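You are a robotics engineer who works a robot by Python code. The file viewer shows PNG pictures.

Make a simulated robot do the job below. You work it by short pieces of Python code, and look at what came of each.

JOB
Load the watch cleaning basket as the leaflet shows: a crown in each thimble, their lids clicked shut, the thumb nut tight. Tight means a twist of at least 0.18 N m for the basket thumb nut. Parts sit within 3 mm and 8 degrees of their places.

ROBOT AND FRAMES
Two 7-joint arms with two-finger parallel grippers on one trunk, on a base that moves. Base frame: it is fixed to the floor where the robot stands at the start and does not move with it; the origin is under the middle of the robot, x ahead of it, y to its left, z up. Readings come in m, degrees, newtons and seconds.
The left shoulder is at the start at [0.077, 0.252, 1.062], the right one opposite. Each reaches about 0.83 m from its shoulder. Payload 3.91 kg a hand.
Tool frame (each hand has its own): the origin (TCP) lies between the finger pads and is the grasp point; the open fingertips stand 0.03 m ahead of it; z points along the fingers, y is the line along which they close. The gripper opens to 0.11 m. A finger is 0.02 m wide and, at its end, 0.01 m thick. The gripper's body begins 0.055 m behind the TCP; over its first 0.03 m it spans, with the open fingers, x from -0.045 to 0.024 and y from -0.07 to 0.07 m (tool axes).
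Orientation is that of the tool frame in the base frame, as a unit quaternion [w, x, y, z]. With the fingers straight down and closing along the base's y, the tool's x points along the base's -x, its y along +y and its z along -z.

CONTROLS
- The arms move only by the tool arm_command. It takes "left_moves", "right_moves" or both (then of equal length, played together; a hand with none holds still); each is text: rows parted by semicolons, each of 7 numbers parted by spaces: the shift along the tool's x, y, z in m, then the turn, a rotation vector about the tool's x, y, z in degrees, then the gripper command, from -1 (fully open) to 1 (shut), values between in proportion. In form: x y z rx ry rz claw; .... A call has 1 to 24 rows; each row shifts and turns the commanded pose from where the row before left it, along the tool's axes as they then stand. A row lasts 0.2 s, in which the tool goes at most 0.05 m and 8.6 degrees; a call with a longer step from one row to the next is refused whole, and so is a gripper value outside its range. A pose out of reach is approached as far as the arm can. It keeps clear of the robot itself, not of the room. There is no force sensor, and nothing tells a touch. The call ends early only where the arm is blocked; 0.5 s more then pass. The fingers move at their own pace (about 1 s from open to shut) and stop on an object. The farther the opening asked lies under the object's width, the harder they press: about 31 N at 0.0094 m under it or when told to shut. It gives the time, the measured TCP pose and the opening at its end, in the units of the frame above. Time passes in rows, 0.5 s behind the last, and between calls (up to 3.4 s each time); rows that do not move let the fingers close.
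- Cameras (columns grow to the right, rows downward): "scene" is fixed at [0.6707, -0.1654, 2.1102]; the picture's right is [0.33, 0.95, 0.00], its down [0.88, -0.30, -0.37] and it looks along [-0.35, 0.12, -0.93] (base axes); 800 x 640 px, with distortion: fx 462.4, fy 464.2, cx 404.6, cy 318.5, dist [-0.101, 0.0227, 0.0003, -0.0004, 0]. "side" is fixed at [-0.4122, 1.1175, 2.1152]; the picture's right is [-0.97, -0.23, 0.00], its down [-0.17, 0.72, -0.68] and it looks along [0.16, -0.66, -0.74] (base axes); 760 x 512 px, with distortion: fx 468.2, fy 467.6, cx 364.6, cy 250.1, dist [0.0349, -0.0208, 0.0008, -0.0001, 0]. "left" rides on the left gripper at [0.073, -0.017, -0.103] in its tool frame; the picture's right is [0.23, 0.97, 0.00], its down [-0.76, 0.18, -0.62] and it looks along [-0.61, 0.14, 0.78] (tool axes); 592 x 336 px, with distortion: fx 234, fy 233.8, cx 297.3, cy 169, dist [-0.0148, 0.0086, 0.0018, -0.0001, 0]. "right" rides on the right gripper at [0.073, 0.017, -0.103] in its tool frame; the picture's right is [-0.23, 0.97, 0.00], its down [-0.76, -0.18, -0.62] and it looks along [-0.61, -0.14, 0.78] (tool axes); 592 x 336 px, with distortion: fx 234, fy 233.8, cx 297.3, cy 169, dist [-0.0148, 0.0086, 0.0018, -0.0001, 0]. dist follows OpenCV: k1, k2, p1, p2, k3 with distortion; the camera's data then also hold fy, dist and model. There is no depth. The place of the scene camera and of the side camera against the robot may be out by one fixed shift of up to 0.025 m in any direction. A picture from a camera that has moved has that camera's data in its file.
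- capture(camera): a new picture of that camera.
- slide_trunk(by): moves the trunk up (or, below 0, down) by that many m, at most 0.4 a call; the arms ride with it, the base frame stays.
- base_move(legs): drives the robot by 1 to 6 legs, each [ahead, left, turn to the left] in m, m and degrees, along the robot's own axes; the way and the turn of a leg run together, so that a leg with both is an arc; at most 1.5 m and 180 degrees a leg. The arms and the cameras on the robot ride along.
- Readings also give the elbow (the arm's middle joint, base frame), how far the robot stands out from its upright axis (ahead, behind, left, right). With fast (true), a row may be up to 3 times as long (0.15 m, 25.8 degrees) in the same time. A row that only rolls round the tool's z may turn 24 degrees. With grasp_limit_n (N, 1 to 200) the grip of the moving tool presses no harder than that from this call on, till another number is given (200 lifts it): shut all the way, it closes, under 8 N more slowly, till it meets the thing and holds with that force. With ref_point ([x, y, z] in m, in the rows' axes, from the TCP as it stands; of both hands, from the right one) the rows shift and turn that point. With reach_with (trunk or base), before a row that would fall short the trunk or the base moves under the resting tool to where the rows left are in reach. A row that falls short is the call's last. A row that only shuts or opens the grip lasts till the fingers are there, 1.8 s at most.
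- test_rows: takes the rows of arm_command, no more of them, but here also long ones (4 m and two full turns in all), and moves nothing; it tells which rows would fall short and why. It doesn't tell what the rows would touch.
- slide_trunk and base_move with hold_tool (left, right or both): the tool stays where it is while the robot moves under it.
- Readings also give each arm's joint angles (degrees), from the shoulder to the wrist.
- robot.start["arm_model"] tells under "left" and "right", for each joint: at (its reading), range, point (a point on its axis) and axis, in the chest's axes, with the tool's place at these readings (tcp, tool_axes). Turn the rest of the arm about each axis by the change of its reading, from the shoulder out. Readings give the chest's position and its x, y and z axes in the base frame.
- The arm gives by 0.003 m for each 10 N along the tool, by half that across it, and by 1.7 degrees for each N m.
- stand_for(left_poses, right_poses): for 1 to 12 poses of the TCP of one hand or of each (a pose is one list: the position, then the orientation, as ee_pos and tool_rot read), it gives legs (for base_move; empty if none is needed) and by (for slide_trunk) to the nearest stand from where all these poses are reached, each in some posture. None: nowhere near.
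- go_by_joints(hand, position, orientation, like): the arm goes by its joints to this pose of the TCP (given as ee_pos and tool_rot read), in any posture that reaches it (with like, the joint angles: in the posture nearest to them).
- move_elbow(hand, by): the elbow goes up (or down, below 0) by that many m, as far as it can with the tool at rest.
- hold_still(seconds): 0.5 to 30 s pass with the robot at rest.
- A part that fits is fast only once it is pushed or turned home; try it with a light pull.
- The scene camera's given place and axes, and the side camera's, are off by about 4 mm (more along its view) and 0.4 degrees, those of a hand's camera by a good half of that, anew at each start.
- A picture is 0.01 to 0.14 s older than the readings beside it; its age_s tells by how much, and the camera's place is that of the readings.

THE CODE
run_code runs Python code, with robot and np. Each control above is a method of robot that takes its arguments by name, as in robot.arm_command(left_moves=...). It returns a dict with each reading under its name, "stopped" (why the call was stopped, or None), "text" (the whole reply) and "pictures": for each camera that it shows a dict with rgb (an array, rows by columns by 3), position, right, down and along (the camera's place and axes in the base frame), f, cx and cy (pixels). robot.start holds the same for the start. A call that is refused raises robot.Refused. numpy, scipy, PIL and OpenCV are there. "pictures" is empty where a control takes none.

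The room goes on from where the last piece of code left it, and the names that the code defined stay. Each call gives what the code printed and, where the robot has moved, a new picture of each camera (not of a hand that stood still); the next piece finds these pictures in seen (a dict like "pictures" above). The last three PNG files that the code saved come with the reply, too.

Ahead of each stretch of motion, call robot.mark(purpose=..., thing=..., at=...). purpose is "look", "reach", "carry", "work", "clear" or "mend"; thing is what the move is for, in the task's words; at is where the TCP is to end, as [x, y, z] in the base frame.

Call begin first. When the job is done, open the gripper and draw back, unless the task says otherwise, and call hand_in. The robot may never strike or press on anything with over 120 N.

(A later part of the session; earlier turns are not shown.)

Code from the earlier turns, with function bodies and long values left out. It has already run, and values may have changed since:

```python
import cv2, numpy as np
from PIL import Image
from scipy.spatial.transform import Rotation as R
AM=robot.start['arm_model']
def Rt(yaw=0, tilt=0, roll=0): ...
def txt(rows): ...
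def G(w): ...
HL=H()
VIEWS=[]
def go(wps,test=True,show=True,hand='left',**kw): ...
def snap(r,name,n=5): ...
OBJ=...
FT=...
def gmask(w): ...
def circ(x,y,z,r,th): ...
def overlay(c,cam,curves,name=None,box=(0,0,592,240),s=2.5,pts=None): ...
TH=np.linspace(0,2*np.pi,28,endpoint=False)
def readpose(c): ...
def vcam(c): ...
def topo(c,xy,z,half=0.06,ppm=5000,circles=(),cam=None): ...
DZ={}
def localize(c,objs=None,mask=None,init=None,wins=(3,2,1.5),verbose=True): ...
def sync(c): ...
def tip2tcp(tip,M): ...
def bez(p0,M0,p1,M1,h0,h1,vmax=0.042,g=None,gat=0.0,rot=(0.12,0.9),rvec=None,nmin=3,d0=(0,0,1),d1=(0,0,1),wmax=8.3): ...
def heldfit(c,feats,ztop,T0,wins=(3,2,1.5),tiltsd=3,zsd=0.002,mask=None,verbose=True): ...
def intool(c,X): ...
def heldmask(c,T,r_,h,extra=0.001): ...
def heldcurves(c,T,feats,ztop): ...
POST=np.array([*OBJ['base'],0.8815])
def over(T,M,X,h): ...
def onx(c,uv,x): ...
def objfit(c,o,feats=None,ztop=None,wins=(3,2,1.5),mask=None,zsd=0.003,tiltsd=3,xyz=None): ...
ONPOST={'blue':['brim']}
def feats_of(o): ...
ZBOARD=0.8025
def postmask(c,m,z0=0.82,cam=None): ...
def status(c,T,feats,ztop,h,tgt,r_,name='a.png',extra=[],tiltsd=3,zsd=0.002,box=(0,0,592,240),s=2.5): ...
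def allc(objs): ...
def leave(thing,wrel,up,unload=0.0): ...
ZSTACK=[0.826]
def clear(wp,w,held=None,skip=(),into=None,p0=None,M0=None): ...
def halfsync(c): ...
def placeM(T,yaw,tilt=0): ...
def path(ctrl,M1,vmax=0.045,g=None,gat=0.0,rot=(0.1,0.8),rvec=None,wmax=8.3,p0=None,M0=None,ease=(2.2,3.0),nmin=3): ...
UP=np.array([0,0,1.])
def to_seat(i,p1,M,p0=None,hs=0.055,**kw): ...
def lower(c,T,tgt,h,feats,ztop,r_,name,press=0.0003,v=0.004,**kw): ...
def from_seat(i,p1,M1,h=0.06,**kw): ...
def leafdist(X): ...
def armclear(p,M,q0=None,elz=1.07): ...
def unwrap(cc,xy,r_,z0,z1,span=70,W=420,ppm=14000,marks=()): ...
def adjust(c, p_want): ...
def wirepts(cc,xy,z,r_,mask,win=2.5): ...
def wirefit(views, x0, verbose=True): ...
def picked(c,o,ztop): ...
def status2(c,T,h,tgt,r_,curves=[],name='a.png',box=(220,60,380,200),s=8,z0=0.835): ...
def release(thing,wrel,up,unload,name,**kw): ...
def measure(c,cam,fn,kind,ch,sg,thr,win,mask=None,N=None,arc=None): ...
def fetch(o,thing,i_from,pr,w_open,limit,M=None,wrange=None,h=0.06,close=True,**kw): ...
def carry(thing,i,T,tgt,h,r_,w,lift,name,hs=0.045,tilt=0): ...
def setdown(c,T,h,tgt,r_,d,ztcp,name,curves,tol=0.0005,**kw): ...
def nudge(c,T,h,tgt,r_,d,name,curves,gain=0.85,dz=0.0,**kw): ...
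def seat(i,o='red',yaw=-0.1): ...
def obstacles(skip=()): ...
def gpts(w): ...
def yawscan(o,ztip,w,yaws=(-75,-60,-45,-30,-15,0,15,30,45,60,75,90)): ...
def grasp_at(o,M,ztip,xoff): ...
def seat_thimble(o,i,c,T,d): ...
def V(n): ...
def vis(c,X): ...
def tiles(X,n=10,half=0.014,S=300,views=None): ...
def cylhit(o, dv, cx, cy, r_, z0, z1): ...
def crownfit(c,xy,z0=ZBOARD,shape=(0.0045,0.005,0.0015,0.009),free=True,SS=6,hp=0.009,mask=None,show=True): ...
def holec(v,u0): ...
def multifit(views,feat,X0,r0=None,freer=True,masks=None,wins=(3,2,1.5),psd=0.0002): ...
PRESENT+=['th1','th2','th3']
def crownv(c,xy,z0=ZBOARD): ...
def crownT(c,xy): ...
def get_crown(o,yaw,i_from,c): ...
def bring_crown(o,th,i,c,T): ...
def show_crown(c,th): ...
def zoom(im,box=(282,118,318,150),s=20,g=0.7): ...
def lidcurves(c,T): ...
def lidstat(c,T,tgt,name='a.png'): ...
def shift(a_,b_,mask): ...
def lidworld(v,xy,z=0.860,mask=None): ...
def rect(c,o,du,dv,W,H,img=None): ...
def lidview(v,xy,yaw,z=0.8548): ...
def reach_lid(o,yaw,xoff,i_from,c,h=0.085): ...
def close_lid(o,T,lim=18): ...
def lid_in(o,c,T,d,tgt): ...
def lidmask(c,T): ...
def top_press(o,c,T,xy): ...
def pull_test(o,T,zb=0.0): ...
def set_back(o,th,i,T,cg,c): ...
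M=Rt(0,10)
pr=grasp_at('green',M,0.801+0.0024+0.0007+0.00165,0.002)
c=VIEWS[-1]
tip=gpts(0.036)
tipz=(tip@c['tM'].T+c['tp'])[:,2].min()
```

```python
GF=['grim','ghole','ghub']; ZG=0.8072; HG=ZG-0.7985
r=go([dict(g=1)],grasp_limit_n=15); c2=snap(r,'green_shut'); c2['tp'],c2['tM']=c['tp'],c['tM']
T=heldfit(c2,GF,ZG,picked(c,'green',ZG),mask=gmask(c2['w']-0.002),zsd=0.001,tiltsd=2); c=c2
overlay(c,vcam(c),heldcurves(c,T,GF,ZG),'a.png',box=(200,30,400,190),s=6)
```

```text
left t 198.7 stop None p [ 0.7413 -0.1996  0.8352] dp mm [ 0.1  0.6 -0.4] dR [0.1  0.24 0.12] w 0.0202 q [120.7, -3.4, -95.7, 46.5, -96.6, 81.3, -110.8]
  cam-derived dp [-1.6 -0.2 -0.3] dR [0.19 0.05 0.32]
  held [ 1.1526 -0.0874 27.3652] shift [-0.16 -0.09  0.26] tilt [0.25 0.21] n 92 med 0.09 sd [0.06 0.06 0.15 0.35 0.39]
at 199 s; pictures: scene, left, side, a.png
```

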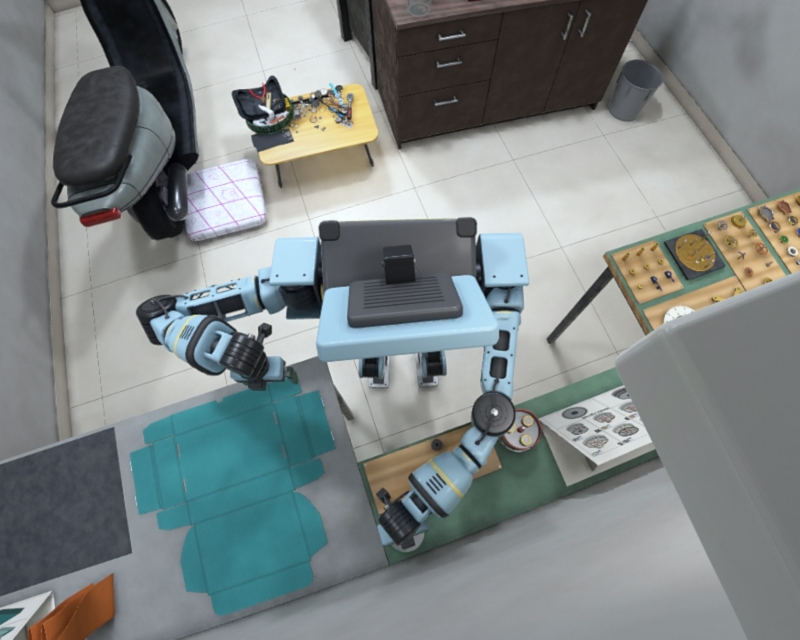

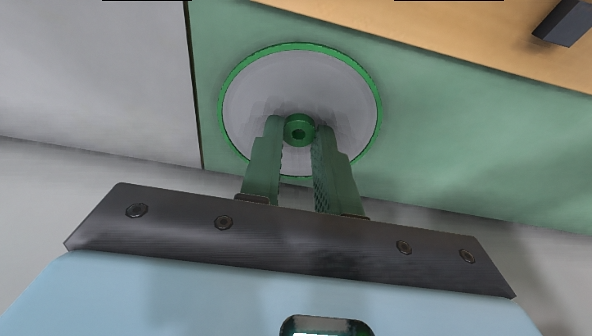

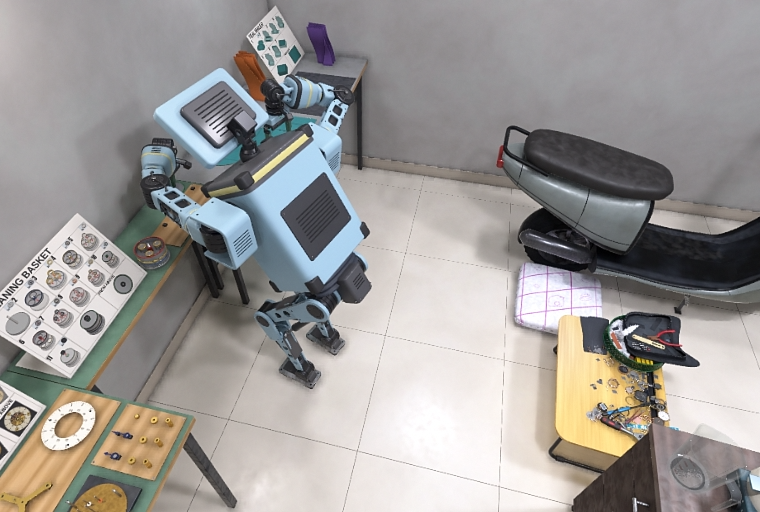

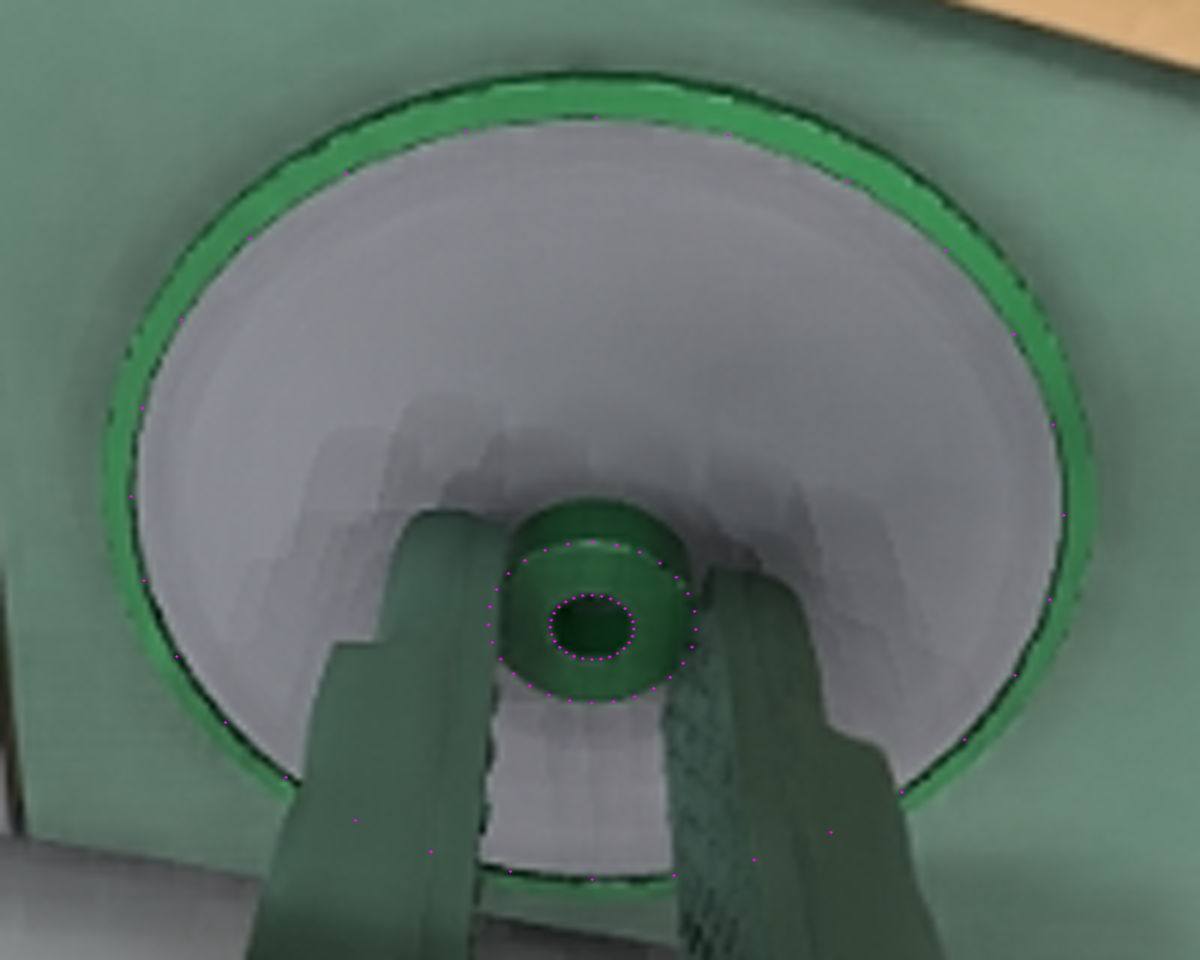

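```python
halfsync(c); M=Rt(0,10); p1=over(T,M,POST+UP*0.007,HG); p0=HL.p.copy()
wp=path([p0+[-0.006,0,0.07],p0+[-0.06,0.08,0.13],p1+[0.01,-0.05,0.05],p1+UP*0.035,p1+UP*0.015,p1],M,rot=(0.1,0.7),ease=(2.8,3.5),vmax=0.042)
cl=clear(wp,0.021,(T,0.052,HG)); assert cl['post']>0.004 and cl['wall']>0.003 and cl['leaf']>0.008
robot.mark(purpose='carry',thing='green cover',at=list(over(T,M,np.r_[POST[:2],0.8635],HG)))
r=go(wp); c=snap(r,'green_over')
T2,d=status(c,T,GF,ZG,HG,POST,0.052,box=(150,0,450,220),s=4.5)
```

```text
clear {'wall': np.float64(5.4), 'post': np.float64(9.2), 'leaf': np.float64(22.8), 'stack': np.float64(23.7), 'ped2': np.float64(25.8)}
left t 201.9 stop None p [0.603  0.1751 0.9237] dp mm [-0.4  0.2 -0.6] dR [0.1  0.24 0.12] w 0.0201 q [132.0, 71.1, -90.9, 132.7, -91.7, 92.3, -100.5]
  cam-derived dp [ 0.4 -0.8 -1. ] dR [0.24 0.11 0.33]
  held [ 1.1458 -0.0681 27.3528] shift [0.   0.02 0.01] tilt [ 0.04 -0.22] n 90 med 0.10 sd [0.06 0.07 0.15 0.35 0.43]
  loc green_over [0.6031 0.175  0.9236] n 27 med 0.31 sd [0.2  0.21 0.59] vs read [-0.1  0.1  0.2] vs cmd [-0.25  0.1  -0.73] [0.15 0.19 0.2 ]
  part bottom - target [-0.3671  0.2615  6.271 ] axis [ 0.3661 -0.0524]
at 202 s; pictures: scene, left, side, a.png
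```

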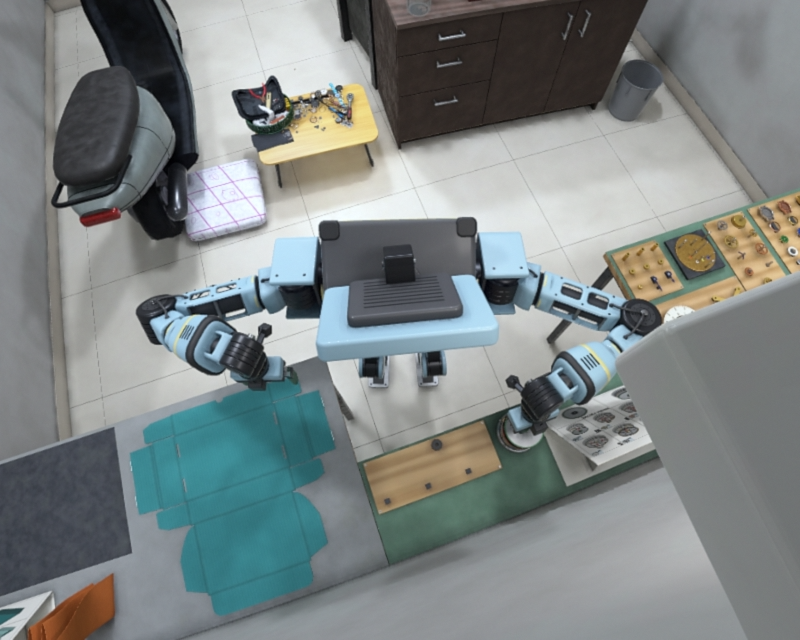

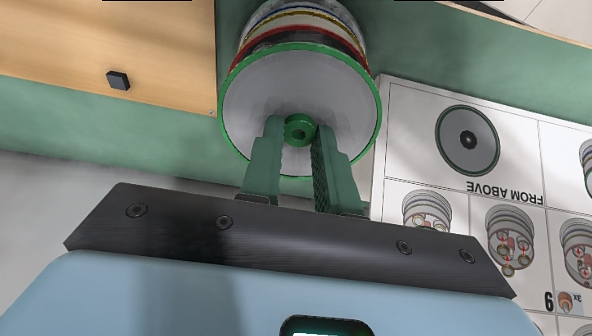

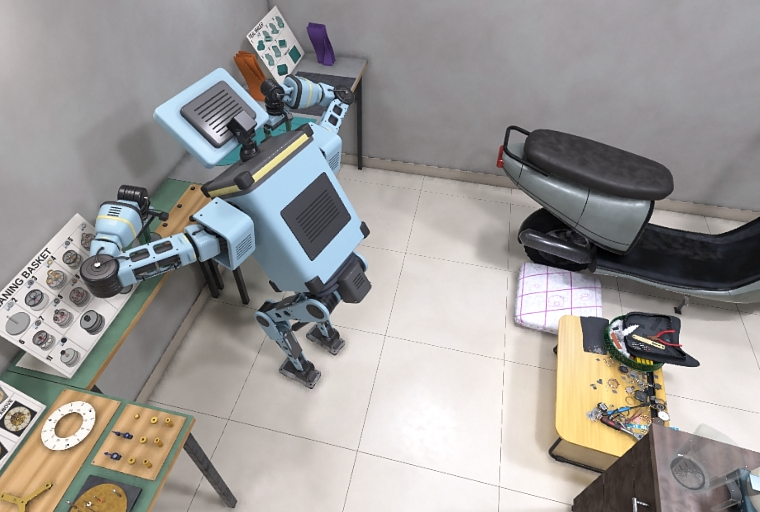

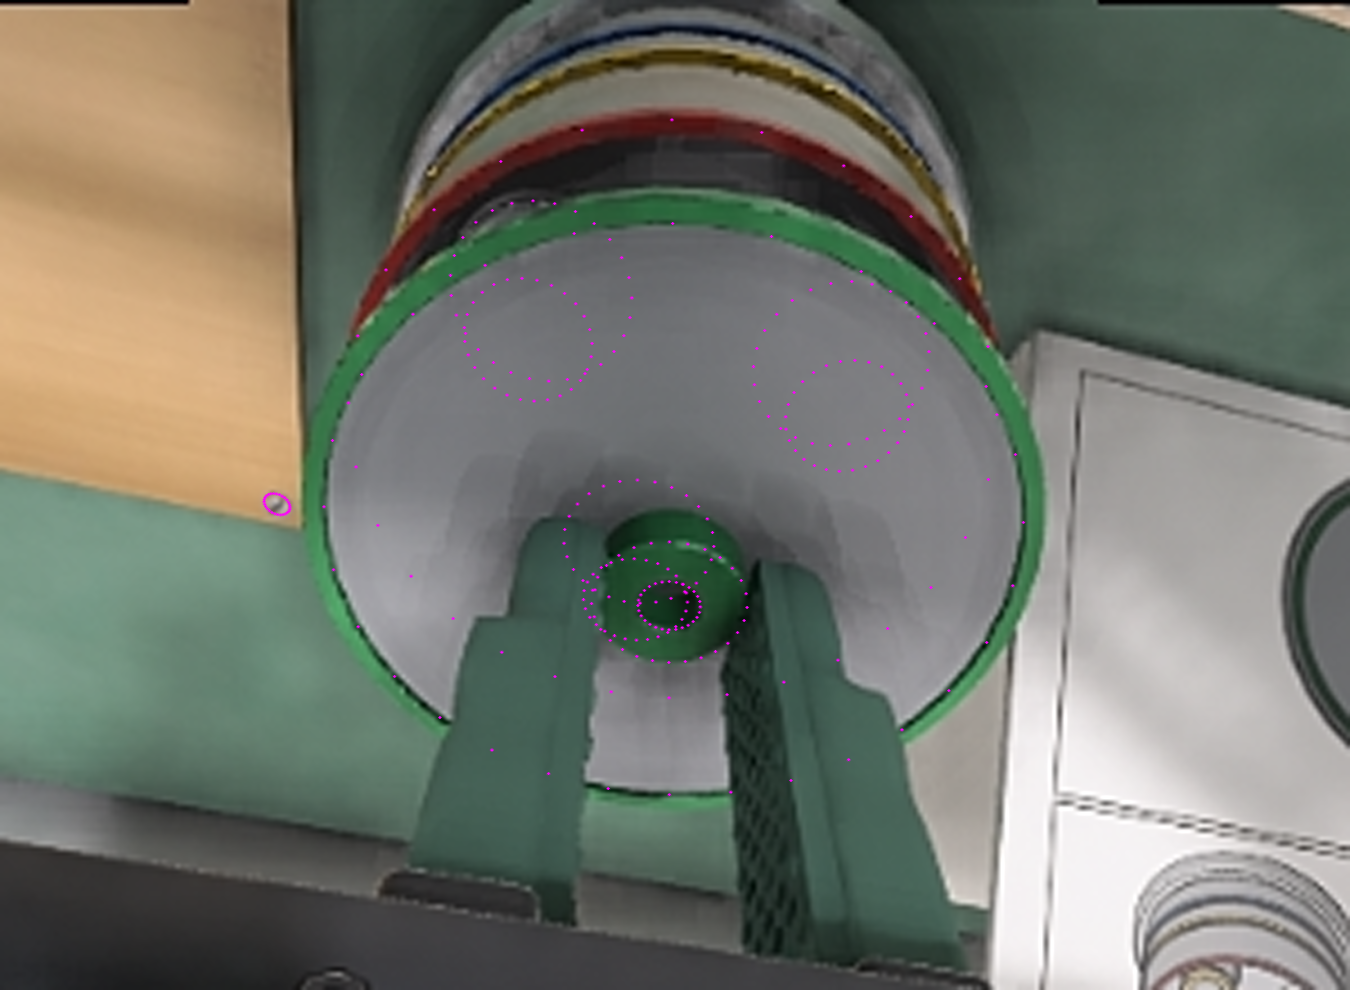

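```python
p1=HL.p-np.r_[0.6*d[:2],d[2]+0.005]
r=go([dict(p=np.r_[p1[:2],HL.p[2]-0.003]),dict(p=p1,n=2)]); c=snap(r,'green_in')
T3,d=status(c,T2,GF,ZG,HG,POST,0.052,box=(150,0,450,220),s=4.5)
```

```text
left t 203.0 stop None p [0.6038 0.1752 0.9128] dp mm [ 0.2  0.5 -0.3] dR [0.1  0.24 0.12] w 0.0201 q [130.6, 71.3, -91.4, 133.1, -93.3, 91.3, -100.3]
  cam-derived dp [-0.2  0.5  0.1] dR [0.06 0.2  0.26]
  held [ 1.1356 -0.0544 27.3711] shift [ 0.01  0.01 -0.02] tilt [0.01 0.01] n 80 med 0.10 sd [0.07 0.07 0.16 0.37 0.45]
  loc green_in [0.6037 0.1748 0.9128] n 18 med 0.13 sd [0.21 0.27 0.55] vs read [ 0.3 -0.6  0. ] vs cmd [ 0.11  0.07 -0.23] [0.06 0.23 0.16]
  part bottom - target [ 0.199   0.024  -4.5171] axis [0.4171 0.0533]
at 203 s; pictures: scene, left, side, a.png
```

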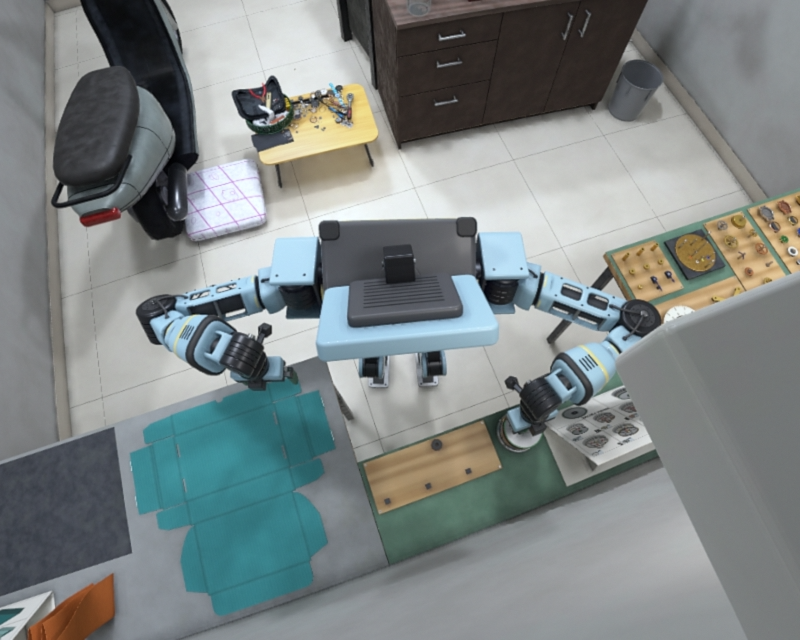

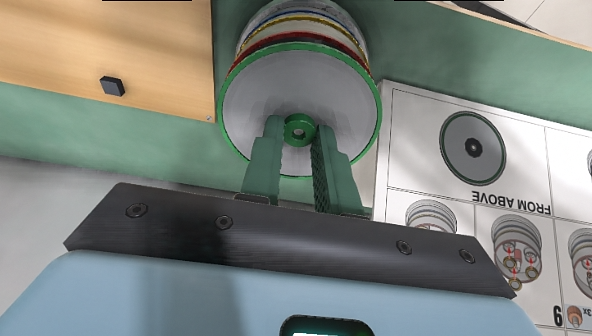

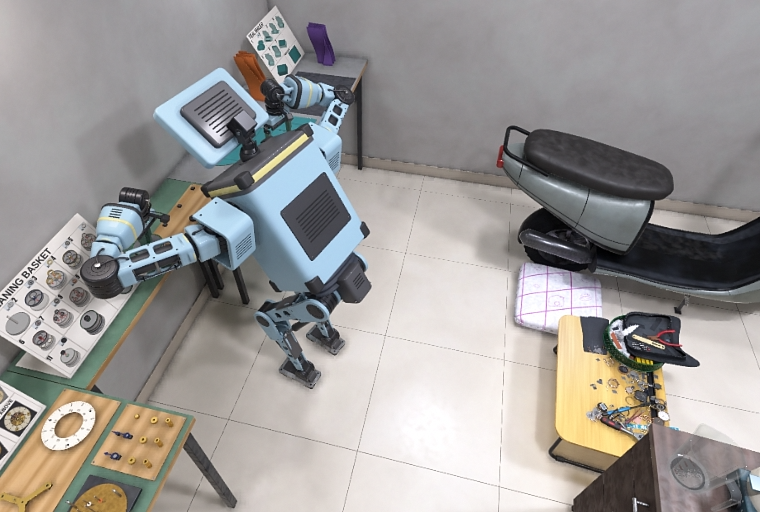

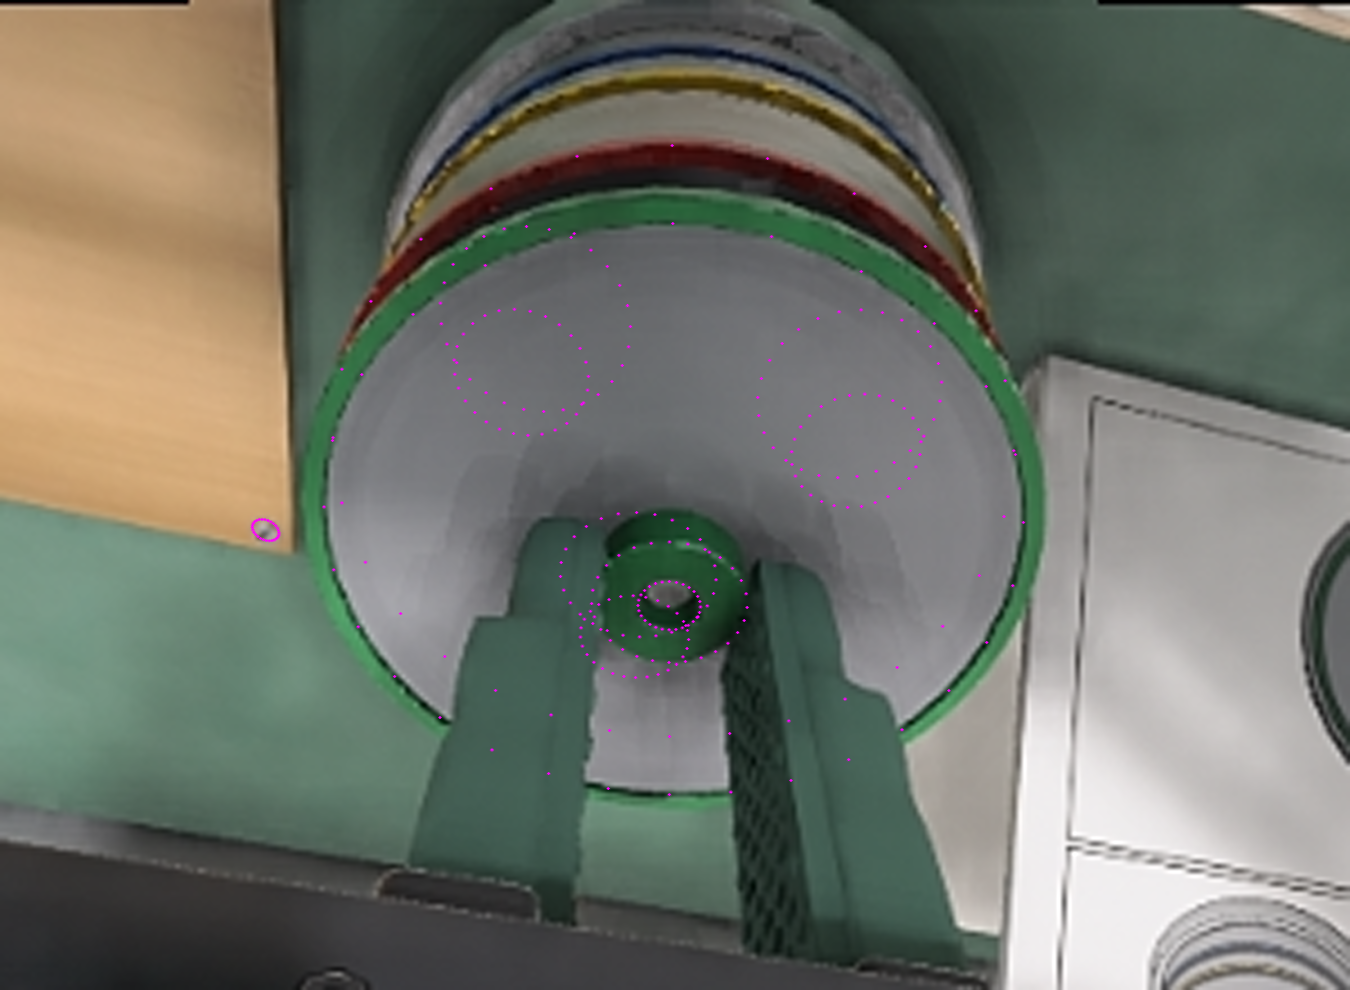

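```python
ZC=0.8635
dz=(0.8815+d[2]-ZC)+0.002
r=go([dict(p=HL.p-UP*(dz-0.004),n=2),dict(p=HL.p-UP*dz,n=1)]); c=snap(r,'green_down')
T4=heldfit(c,GF,ZG,T3,mask=postmask(c,gmask(c['w']-0.002),0.87),tiltsd=3,zsd=0.002)
print(readpose(c)[0],readpose(c)[0]+readpose(c)[1]@T4[0])
Image.fromarray(zoom(c['rgb'],(190,0,410,190),6,0.8)).save('a.png')
```

```text
left t 204.0 stop None p [0.6016 0.1737 0.9008] dp mm [-2.  -1.   3.2] dR [-0.11 -0.1  -0.01] w 0.0201 q [130.4, 71.4, -94.2, 133.4, -95.5, 89.1, -100.1]
  cam-derived dp [-0.6 -0.2  2.7] dR [-0.02 -0.06  0.12]
  held [ 1.139  -0.0585 27.1652] shift [-0.04 -0.    0.2 ] tilt [0.06 0.03] n 63 med 0.10 sd [0.07 0.07 0.17 0.38 0.45]
[0.6023 0.1741 0.9006] [0.606  0.174  0.8737]
at 204 s; pictures: scene, left, side, a.png
```

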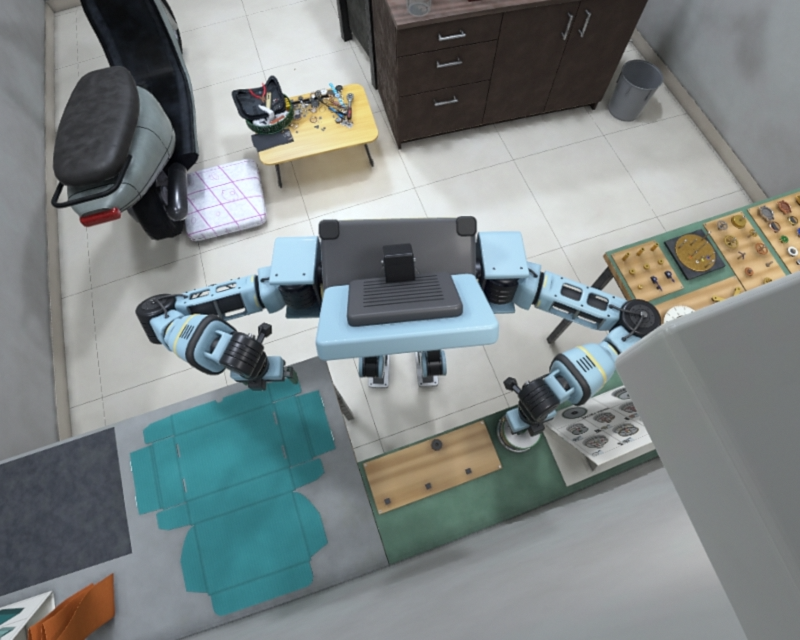

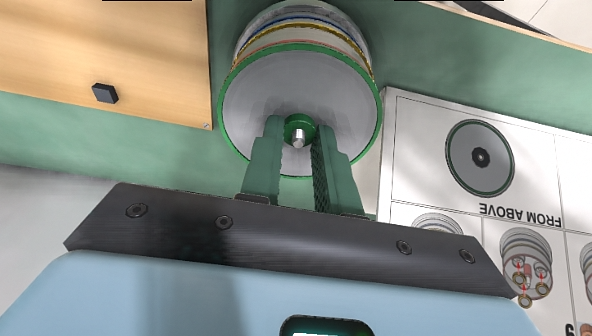

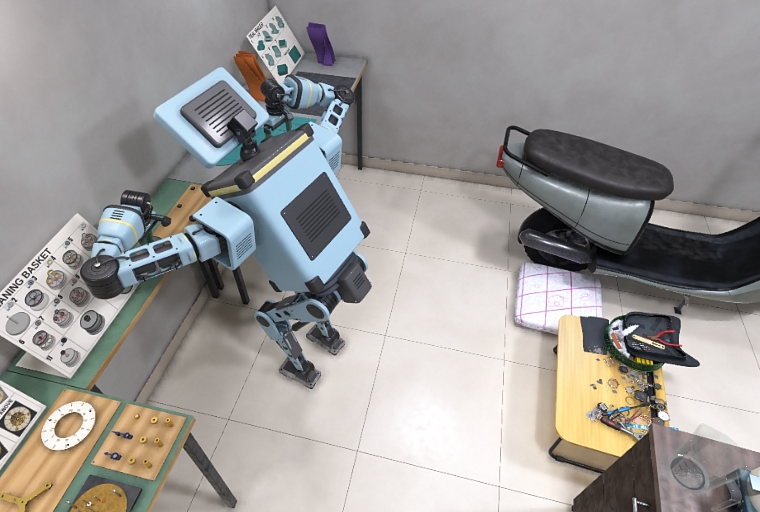

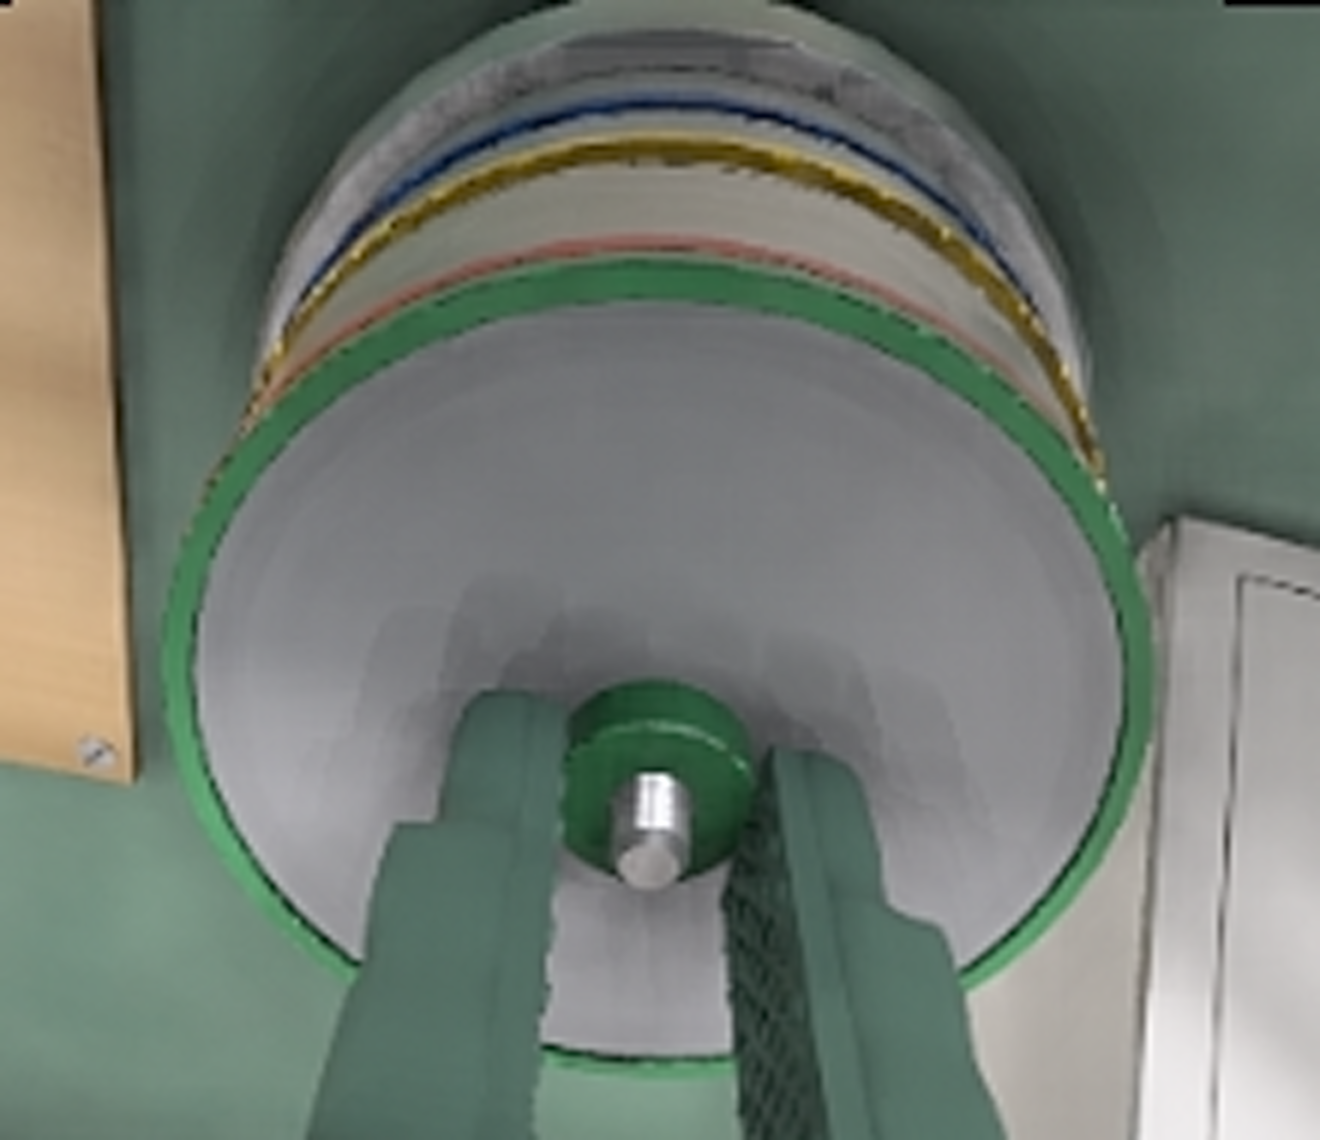

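```python
for o in ['lid1','lid2','lid3','rw0','rw1','rw2','red']: PRESENT.remove(o)
wp,p0=leave('green cover',0.045,0.03,0.0022)
r=go(wp); c=snap(r,'green_left')
c['tp'],c['tM']=readpose(c)
OBJ['green']=list(POST[:2]); DZ['green']=0.8733-ZG
m=postmask(c,gmask(c['w']),0.872)
P_,ax=objfit(c,'green',feats=GF,ztop=ZG,mask=m,zsd=0.003,tiltsd=3)
overlay(c,vcam(c),allc(['green'])+[circ(*POST,0.003,TH)],'a.png',box=(200,0,400,180),s=6)
```

```text
left t 205.4 stop None p [0.6037 0.1749 0.9294] dp mm [ 0.1  0.2 -0.4] dR [-0.1  -0.21 -0.12] w 0.0449 q [133.0, 71.1, -91.0, 132.7, -91.1, 92.6, -100.9]
  cam-derived dp [-0.5  0.4  0. ] dR [ 0.09 -0.17 -0.03]
   green [0.607  0.1745 0.8739] vs expected [ 0.03 -0.19  0.6 ] tilt [0.2 0.1]
at 205 s; pictures: scene, left, side, a.png
```

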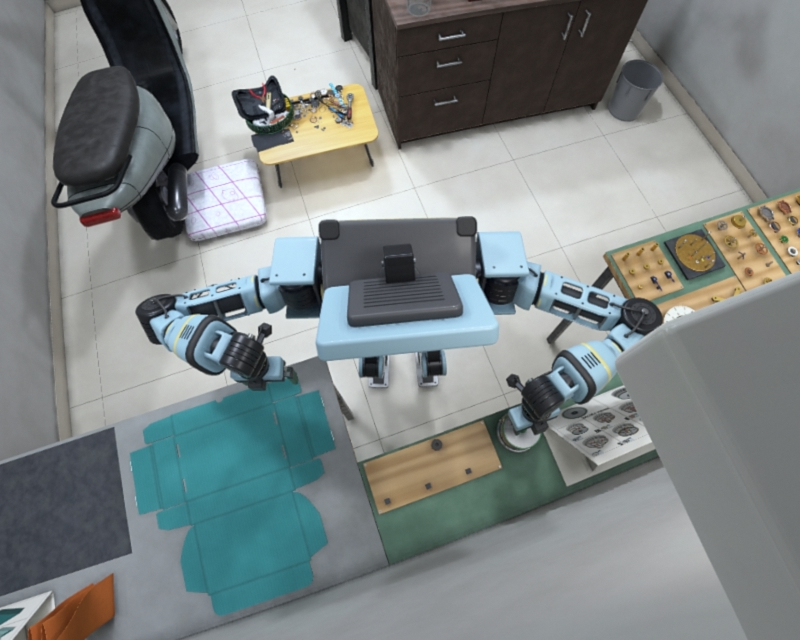

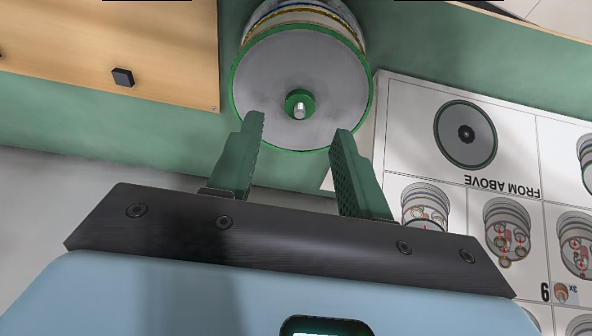

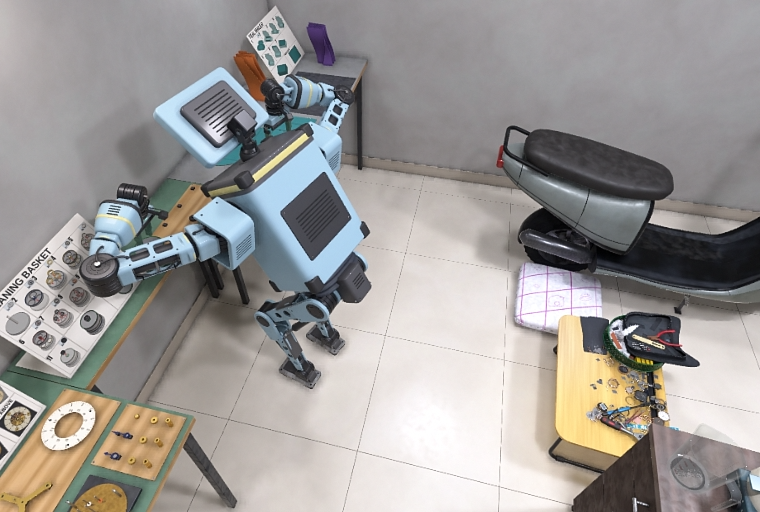

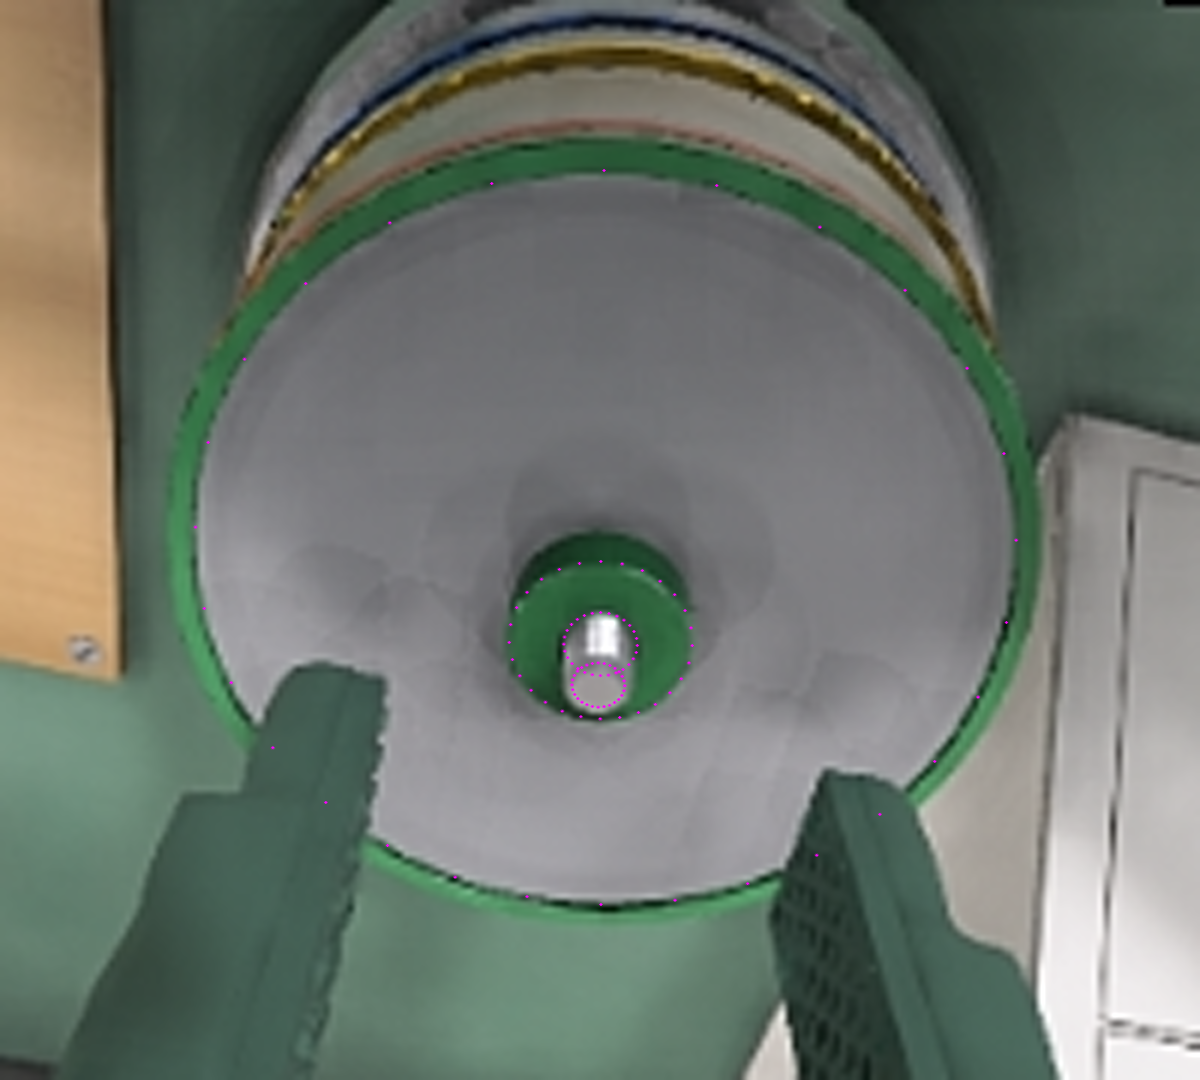

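```python
DZ['green']=0.8736-ZG; OBJ['green']=[0.607,0.1746]; PRESENT.append('green'); ZSTACK[0]=0.868
ONPOST['green']=['grim','ghub']
FT['nhole']=[0.8178,0.0047,'edge','lum',1,6]
vs=[V(n) for n in ['th2_grip','lid2_grip','lid1_grip','crown1_grip','th1_grip','crown2_grip']]
Xn,rn=multifit(vs,'nhole',[0.565,-0.0457,0.8178],masks=[gmask(v['w']) for v in vs])
ims=[topo(v,Xn[:2],Xn[2],half=0.024,ppm=9000,circles=[(Xn[0],Xn[1],rn),(Xn[0],Xn[1],0.0175)]) for v in vs]
Image.fromarray((255*(np.vstack([np.hstack(ims[:3]),np.hstack(ims[3:])])/255.)**0.55).astype(np.uint8)).save('a.png')
Image.fromarray((255*(np.hstack([unwrap(v,Xn[:2],0.017,0.796,0.822,span=120,W=330,ppm=18000) for v in vs[2:]])/255.)**0.7).astype(np.uint8)).save('b.png')
```

```text
[ 0.5651 -0.0464  0.8171] r 0.00442 n [26, 22, 19, 19, 17, 4] med 0.13 sd [0.1  0.13 0.18 0.03]
at 205 s; pictures: a.png, b.png
```

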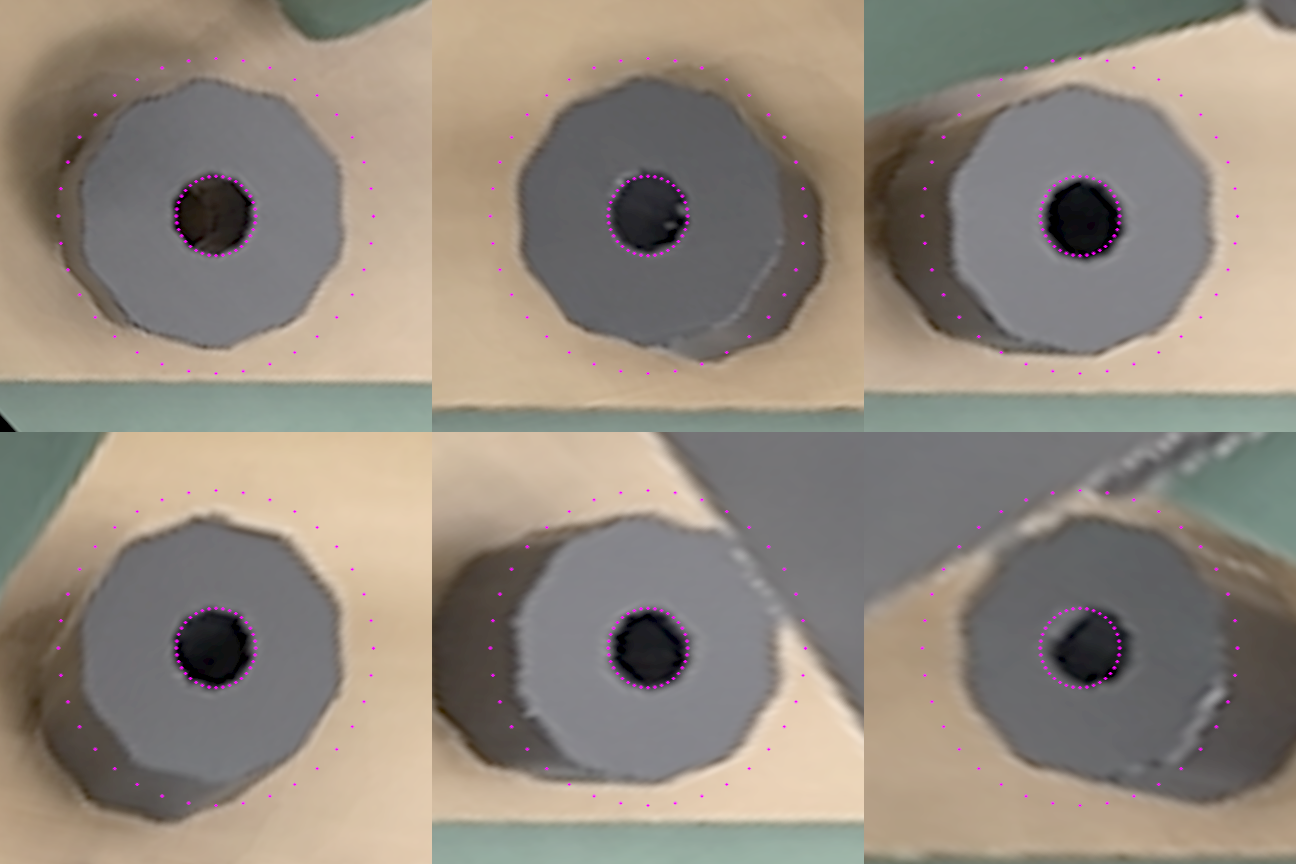

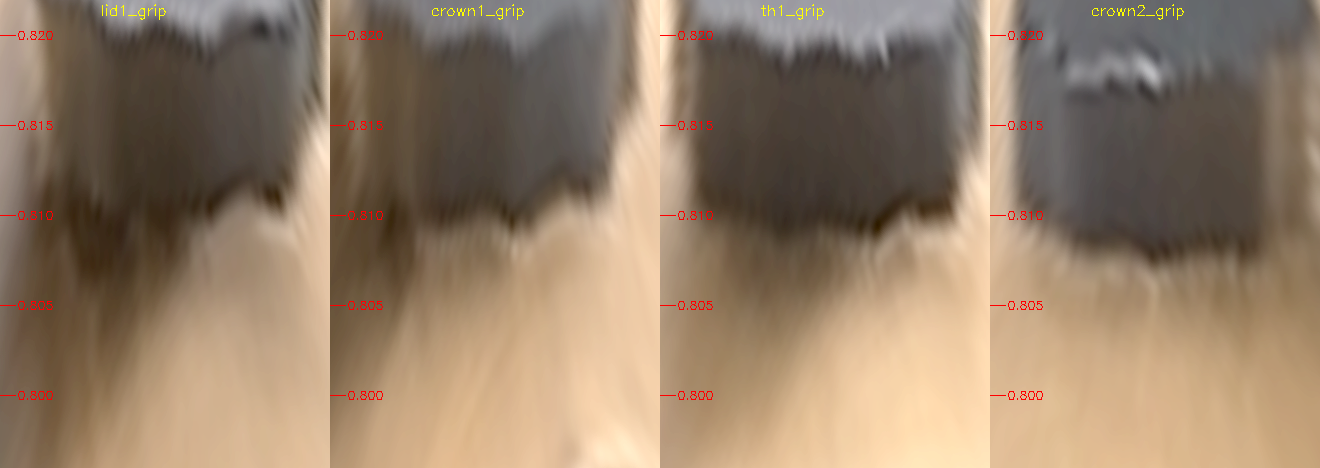

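```python
OBJ['nut']=list(Xn[:2]); ZN=0.8171; HN=ZN-ZBOARD; FT['nhole'][0]=ZN; FT['nhole'][1]=0.0044
halfsync(c)
Mn=Rt(149,0); pn=np.r_[OBJ['nut'],0.8402]; p0=HL.p.copy()
wpA=path([p0+[-0.003,-0.03,0.03],pn+[0.01,0.03,0.10],pn+UP*0.06,pn+UP*0.02,pn],Mn,g=G(0.046),gat=0.1,rot=(0.0,0.86),ease=(2.5,4),wmax=8.45)
print(len(wpA)); clear(wpA,0.046,skip=('nut',))
Tn=(np.array([0,0,0.8402-ZN]),Mn.T); Mp=Rt(262,0); pp=over(Tn,Mp,POST+UP*0.005,HN)
wpB=path([pn+UP*0.07,pp+[-0.01,-0.08,0.045],pp+UP*0.035,pp+UP*0.015,pp],Mp,rot=(0.06,0.86),ease=(2.5,4),p0=pn,M0=Mn,wmax=8.4)
print(len(wpB)); clear(wpB,0.029,(Tn,0.015,HN),skip=('nut',),p0=pn,M0=Mn)
ph=over(Tn,Mp,np.r_[POST[:2],0.8736],HN)
wpC=[dict(p=ph,M=Rt(y,0)) for y in np.arange(262,-61,-20)]
clear(wpC,0.029,skip=('nut',),p0=ph,M0=Mp)
def rows_of(p,M,legs,g):
    out=[]
    for (p1,M1,rvv) in legs:
        rvv=R.from_matrix(M.T@M1).as_rotvec(degrees=True) if rvv is None else np.array(rvv,float)
        out.append(np.r_[M.T@(p1-p),rvv,g]); M=M@R.from_rotvec(rvv,degrees=True).as_matrix(); p=p1
    return np.array(out)
legs=[(wpA[i]['p'],wpA[i]['M'],None) for i in range(2,len(wpA),4)]+[(pn,Mn,None)]+[(wpB[i]['p'],wpB[i]['M'],None) for i in range(2,len(wpB),4)]+[(ph,Mp,None)]+[(ph,None,[0,0,107.3])]*3
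print(robot.test_rows(left_moves=txt(rows_of(HL.p,HL.M,legs,0.4)))['text'])
print(AM['left']['range'])
```

```text
21
  clear {'post': np.float64(23.7), 'stack': np.float64(28.1), 'leaf': np.float64(42.4), 'ped0': np.float64(66.0), 'ped1': np.float64(93.3)}
17
  clear {'post': np.float64(7.1), 'stack': np.float64(18.5), 'leaf': np.float64(56.1), 'ped0': np.float64(72.7), 'ped1': np.float64(85.8)}
  clear {'post': np.float64(10.5), 'stack': np.float64(10.8), 'leaf': np.float64(26.9), 'wall': np.float64(100.5), 'ped0': np.float64(153.2)}
every row is in reach
[[-66.0, 170.0], [-23.0, 147.0], [-147.0, 147.0], [2.0, 144.0], [-164.0, 164.0], [-115.0, 115.0], [-172.0, 172.0]]
at 205 s; pictures: scene, side
```

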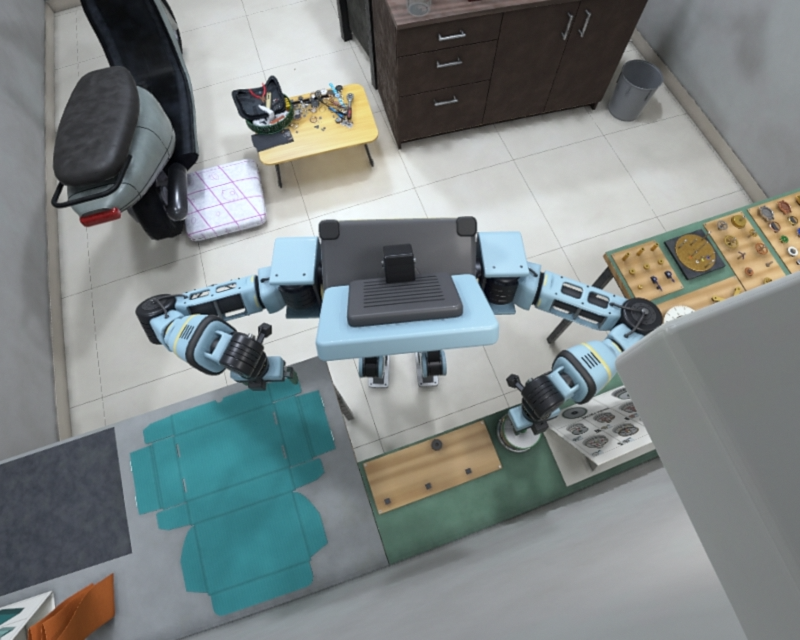

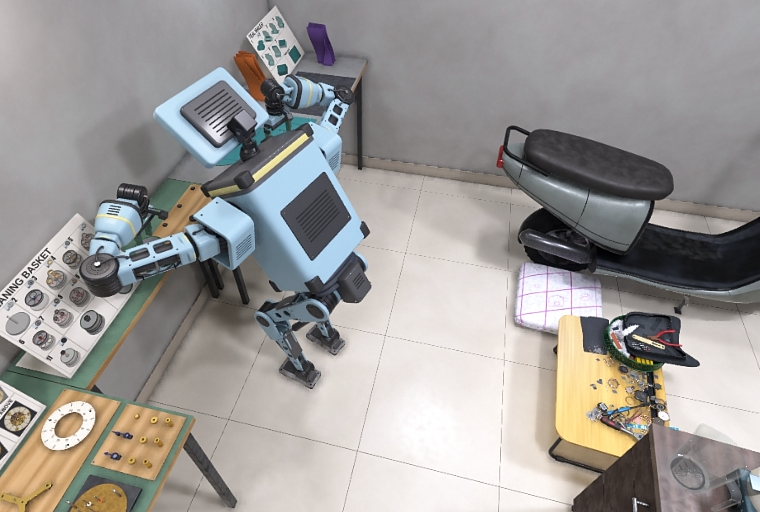

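```python
robot.mark(purpose='reach',thing='thumb nut',at=list(pn))
r=go(wpA,grasp_limit_n=18); c=snap(r,'nut_at')
try: localize(c,objs=['sA','sB','sC','sD','green'])
except Exception as e: print(e); c['tp'],c['tM']=readpose(c)
T=heldfit(c,['nhole'],ZN,intool(c,[*OBJ['nut'],ZN]),zsd=0.0003,tiltsd=0.2)
def nutcurves(c,T): return [(circ(0,0,z,q,TH)@T[1].T+T[0])@c['tM'].T+c['tp'] for z,q in((0,0.0044),(0,0.0147),(-0.0098,0.0147))]
Image.fromarray((255*(overlay(c,vcam(c),nutcurves(c,T),None,box=(240,85,360,175),s=10)/255.)**0.6).astype(np.uint8)).save('a.png')
```

```text
left t 209.9 stop None p [ 0.5647 -0.0474  0.8394] dp mm [-0.4 -1.  -0.8] dR [-0.08  0.14  0.15] w 0.0462 q [124.3, 29.1, -99.0, 112.7, -90.9, 82.0, 70.5]
  cam-derived dp [ 1.5 -0.  -0.5] dR [0.03 0.29 0.14]
need at least one array to concatenate
  held [-1.7982  0.6121 22.5942] shift [-1.62 -0.23 -0.01] tilt [-0.  0.] n 19 med 0.08 sd [0.22 0.12 0.3  0.35 0.35]
at 210 s; pictures: scene, left, side, a.png
```

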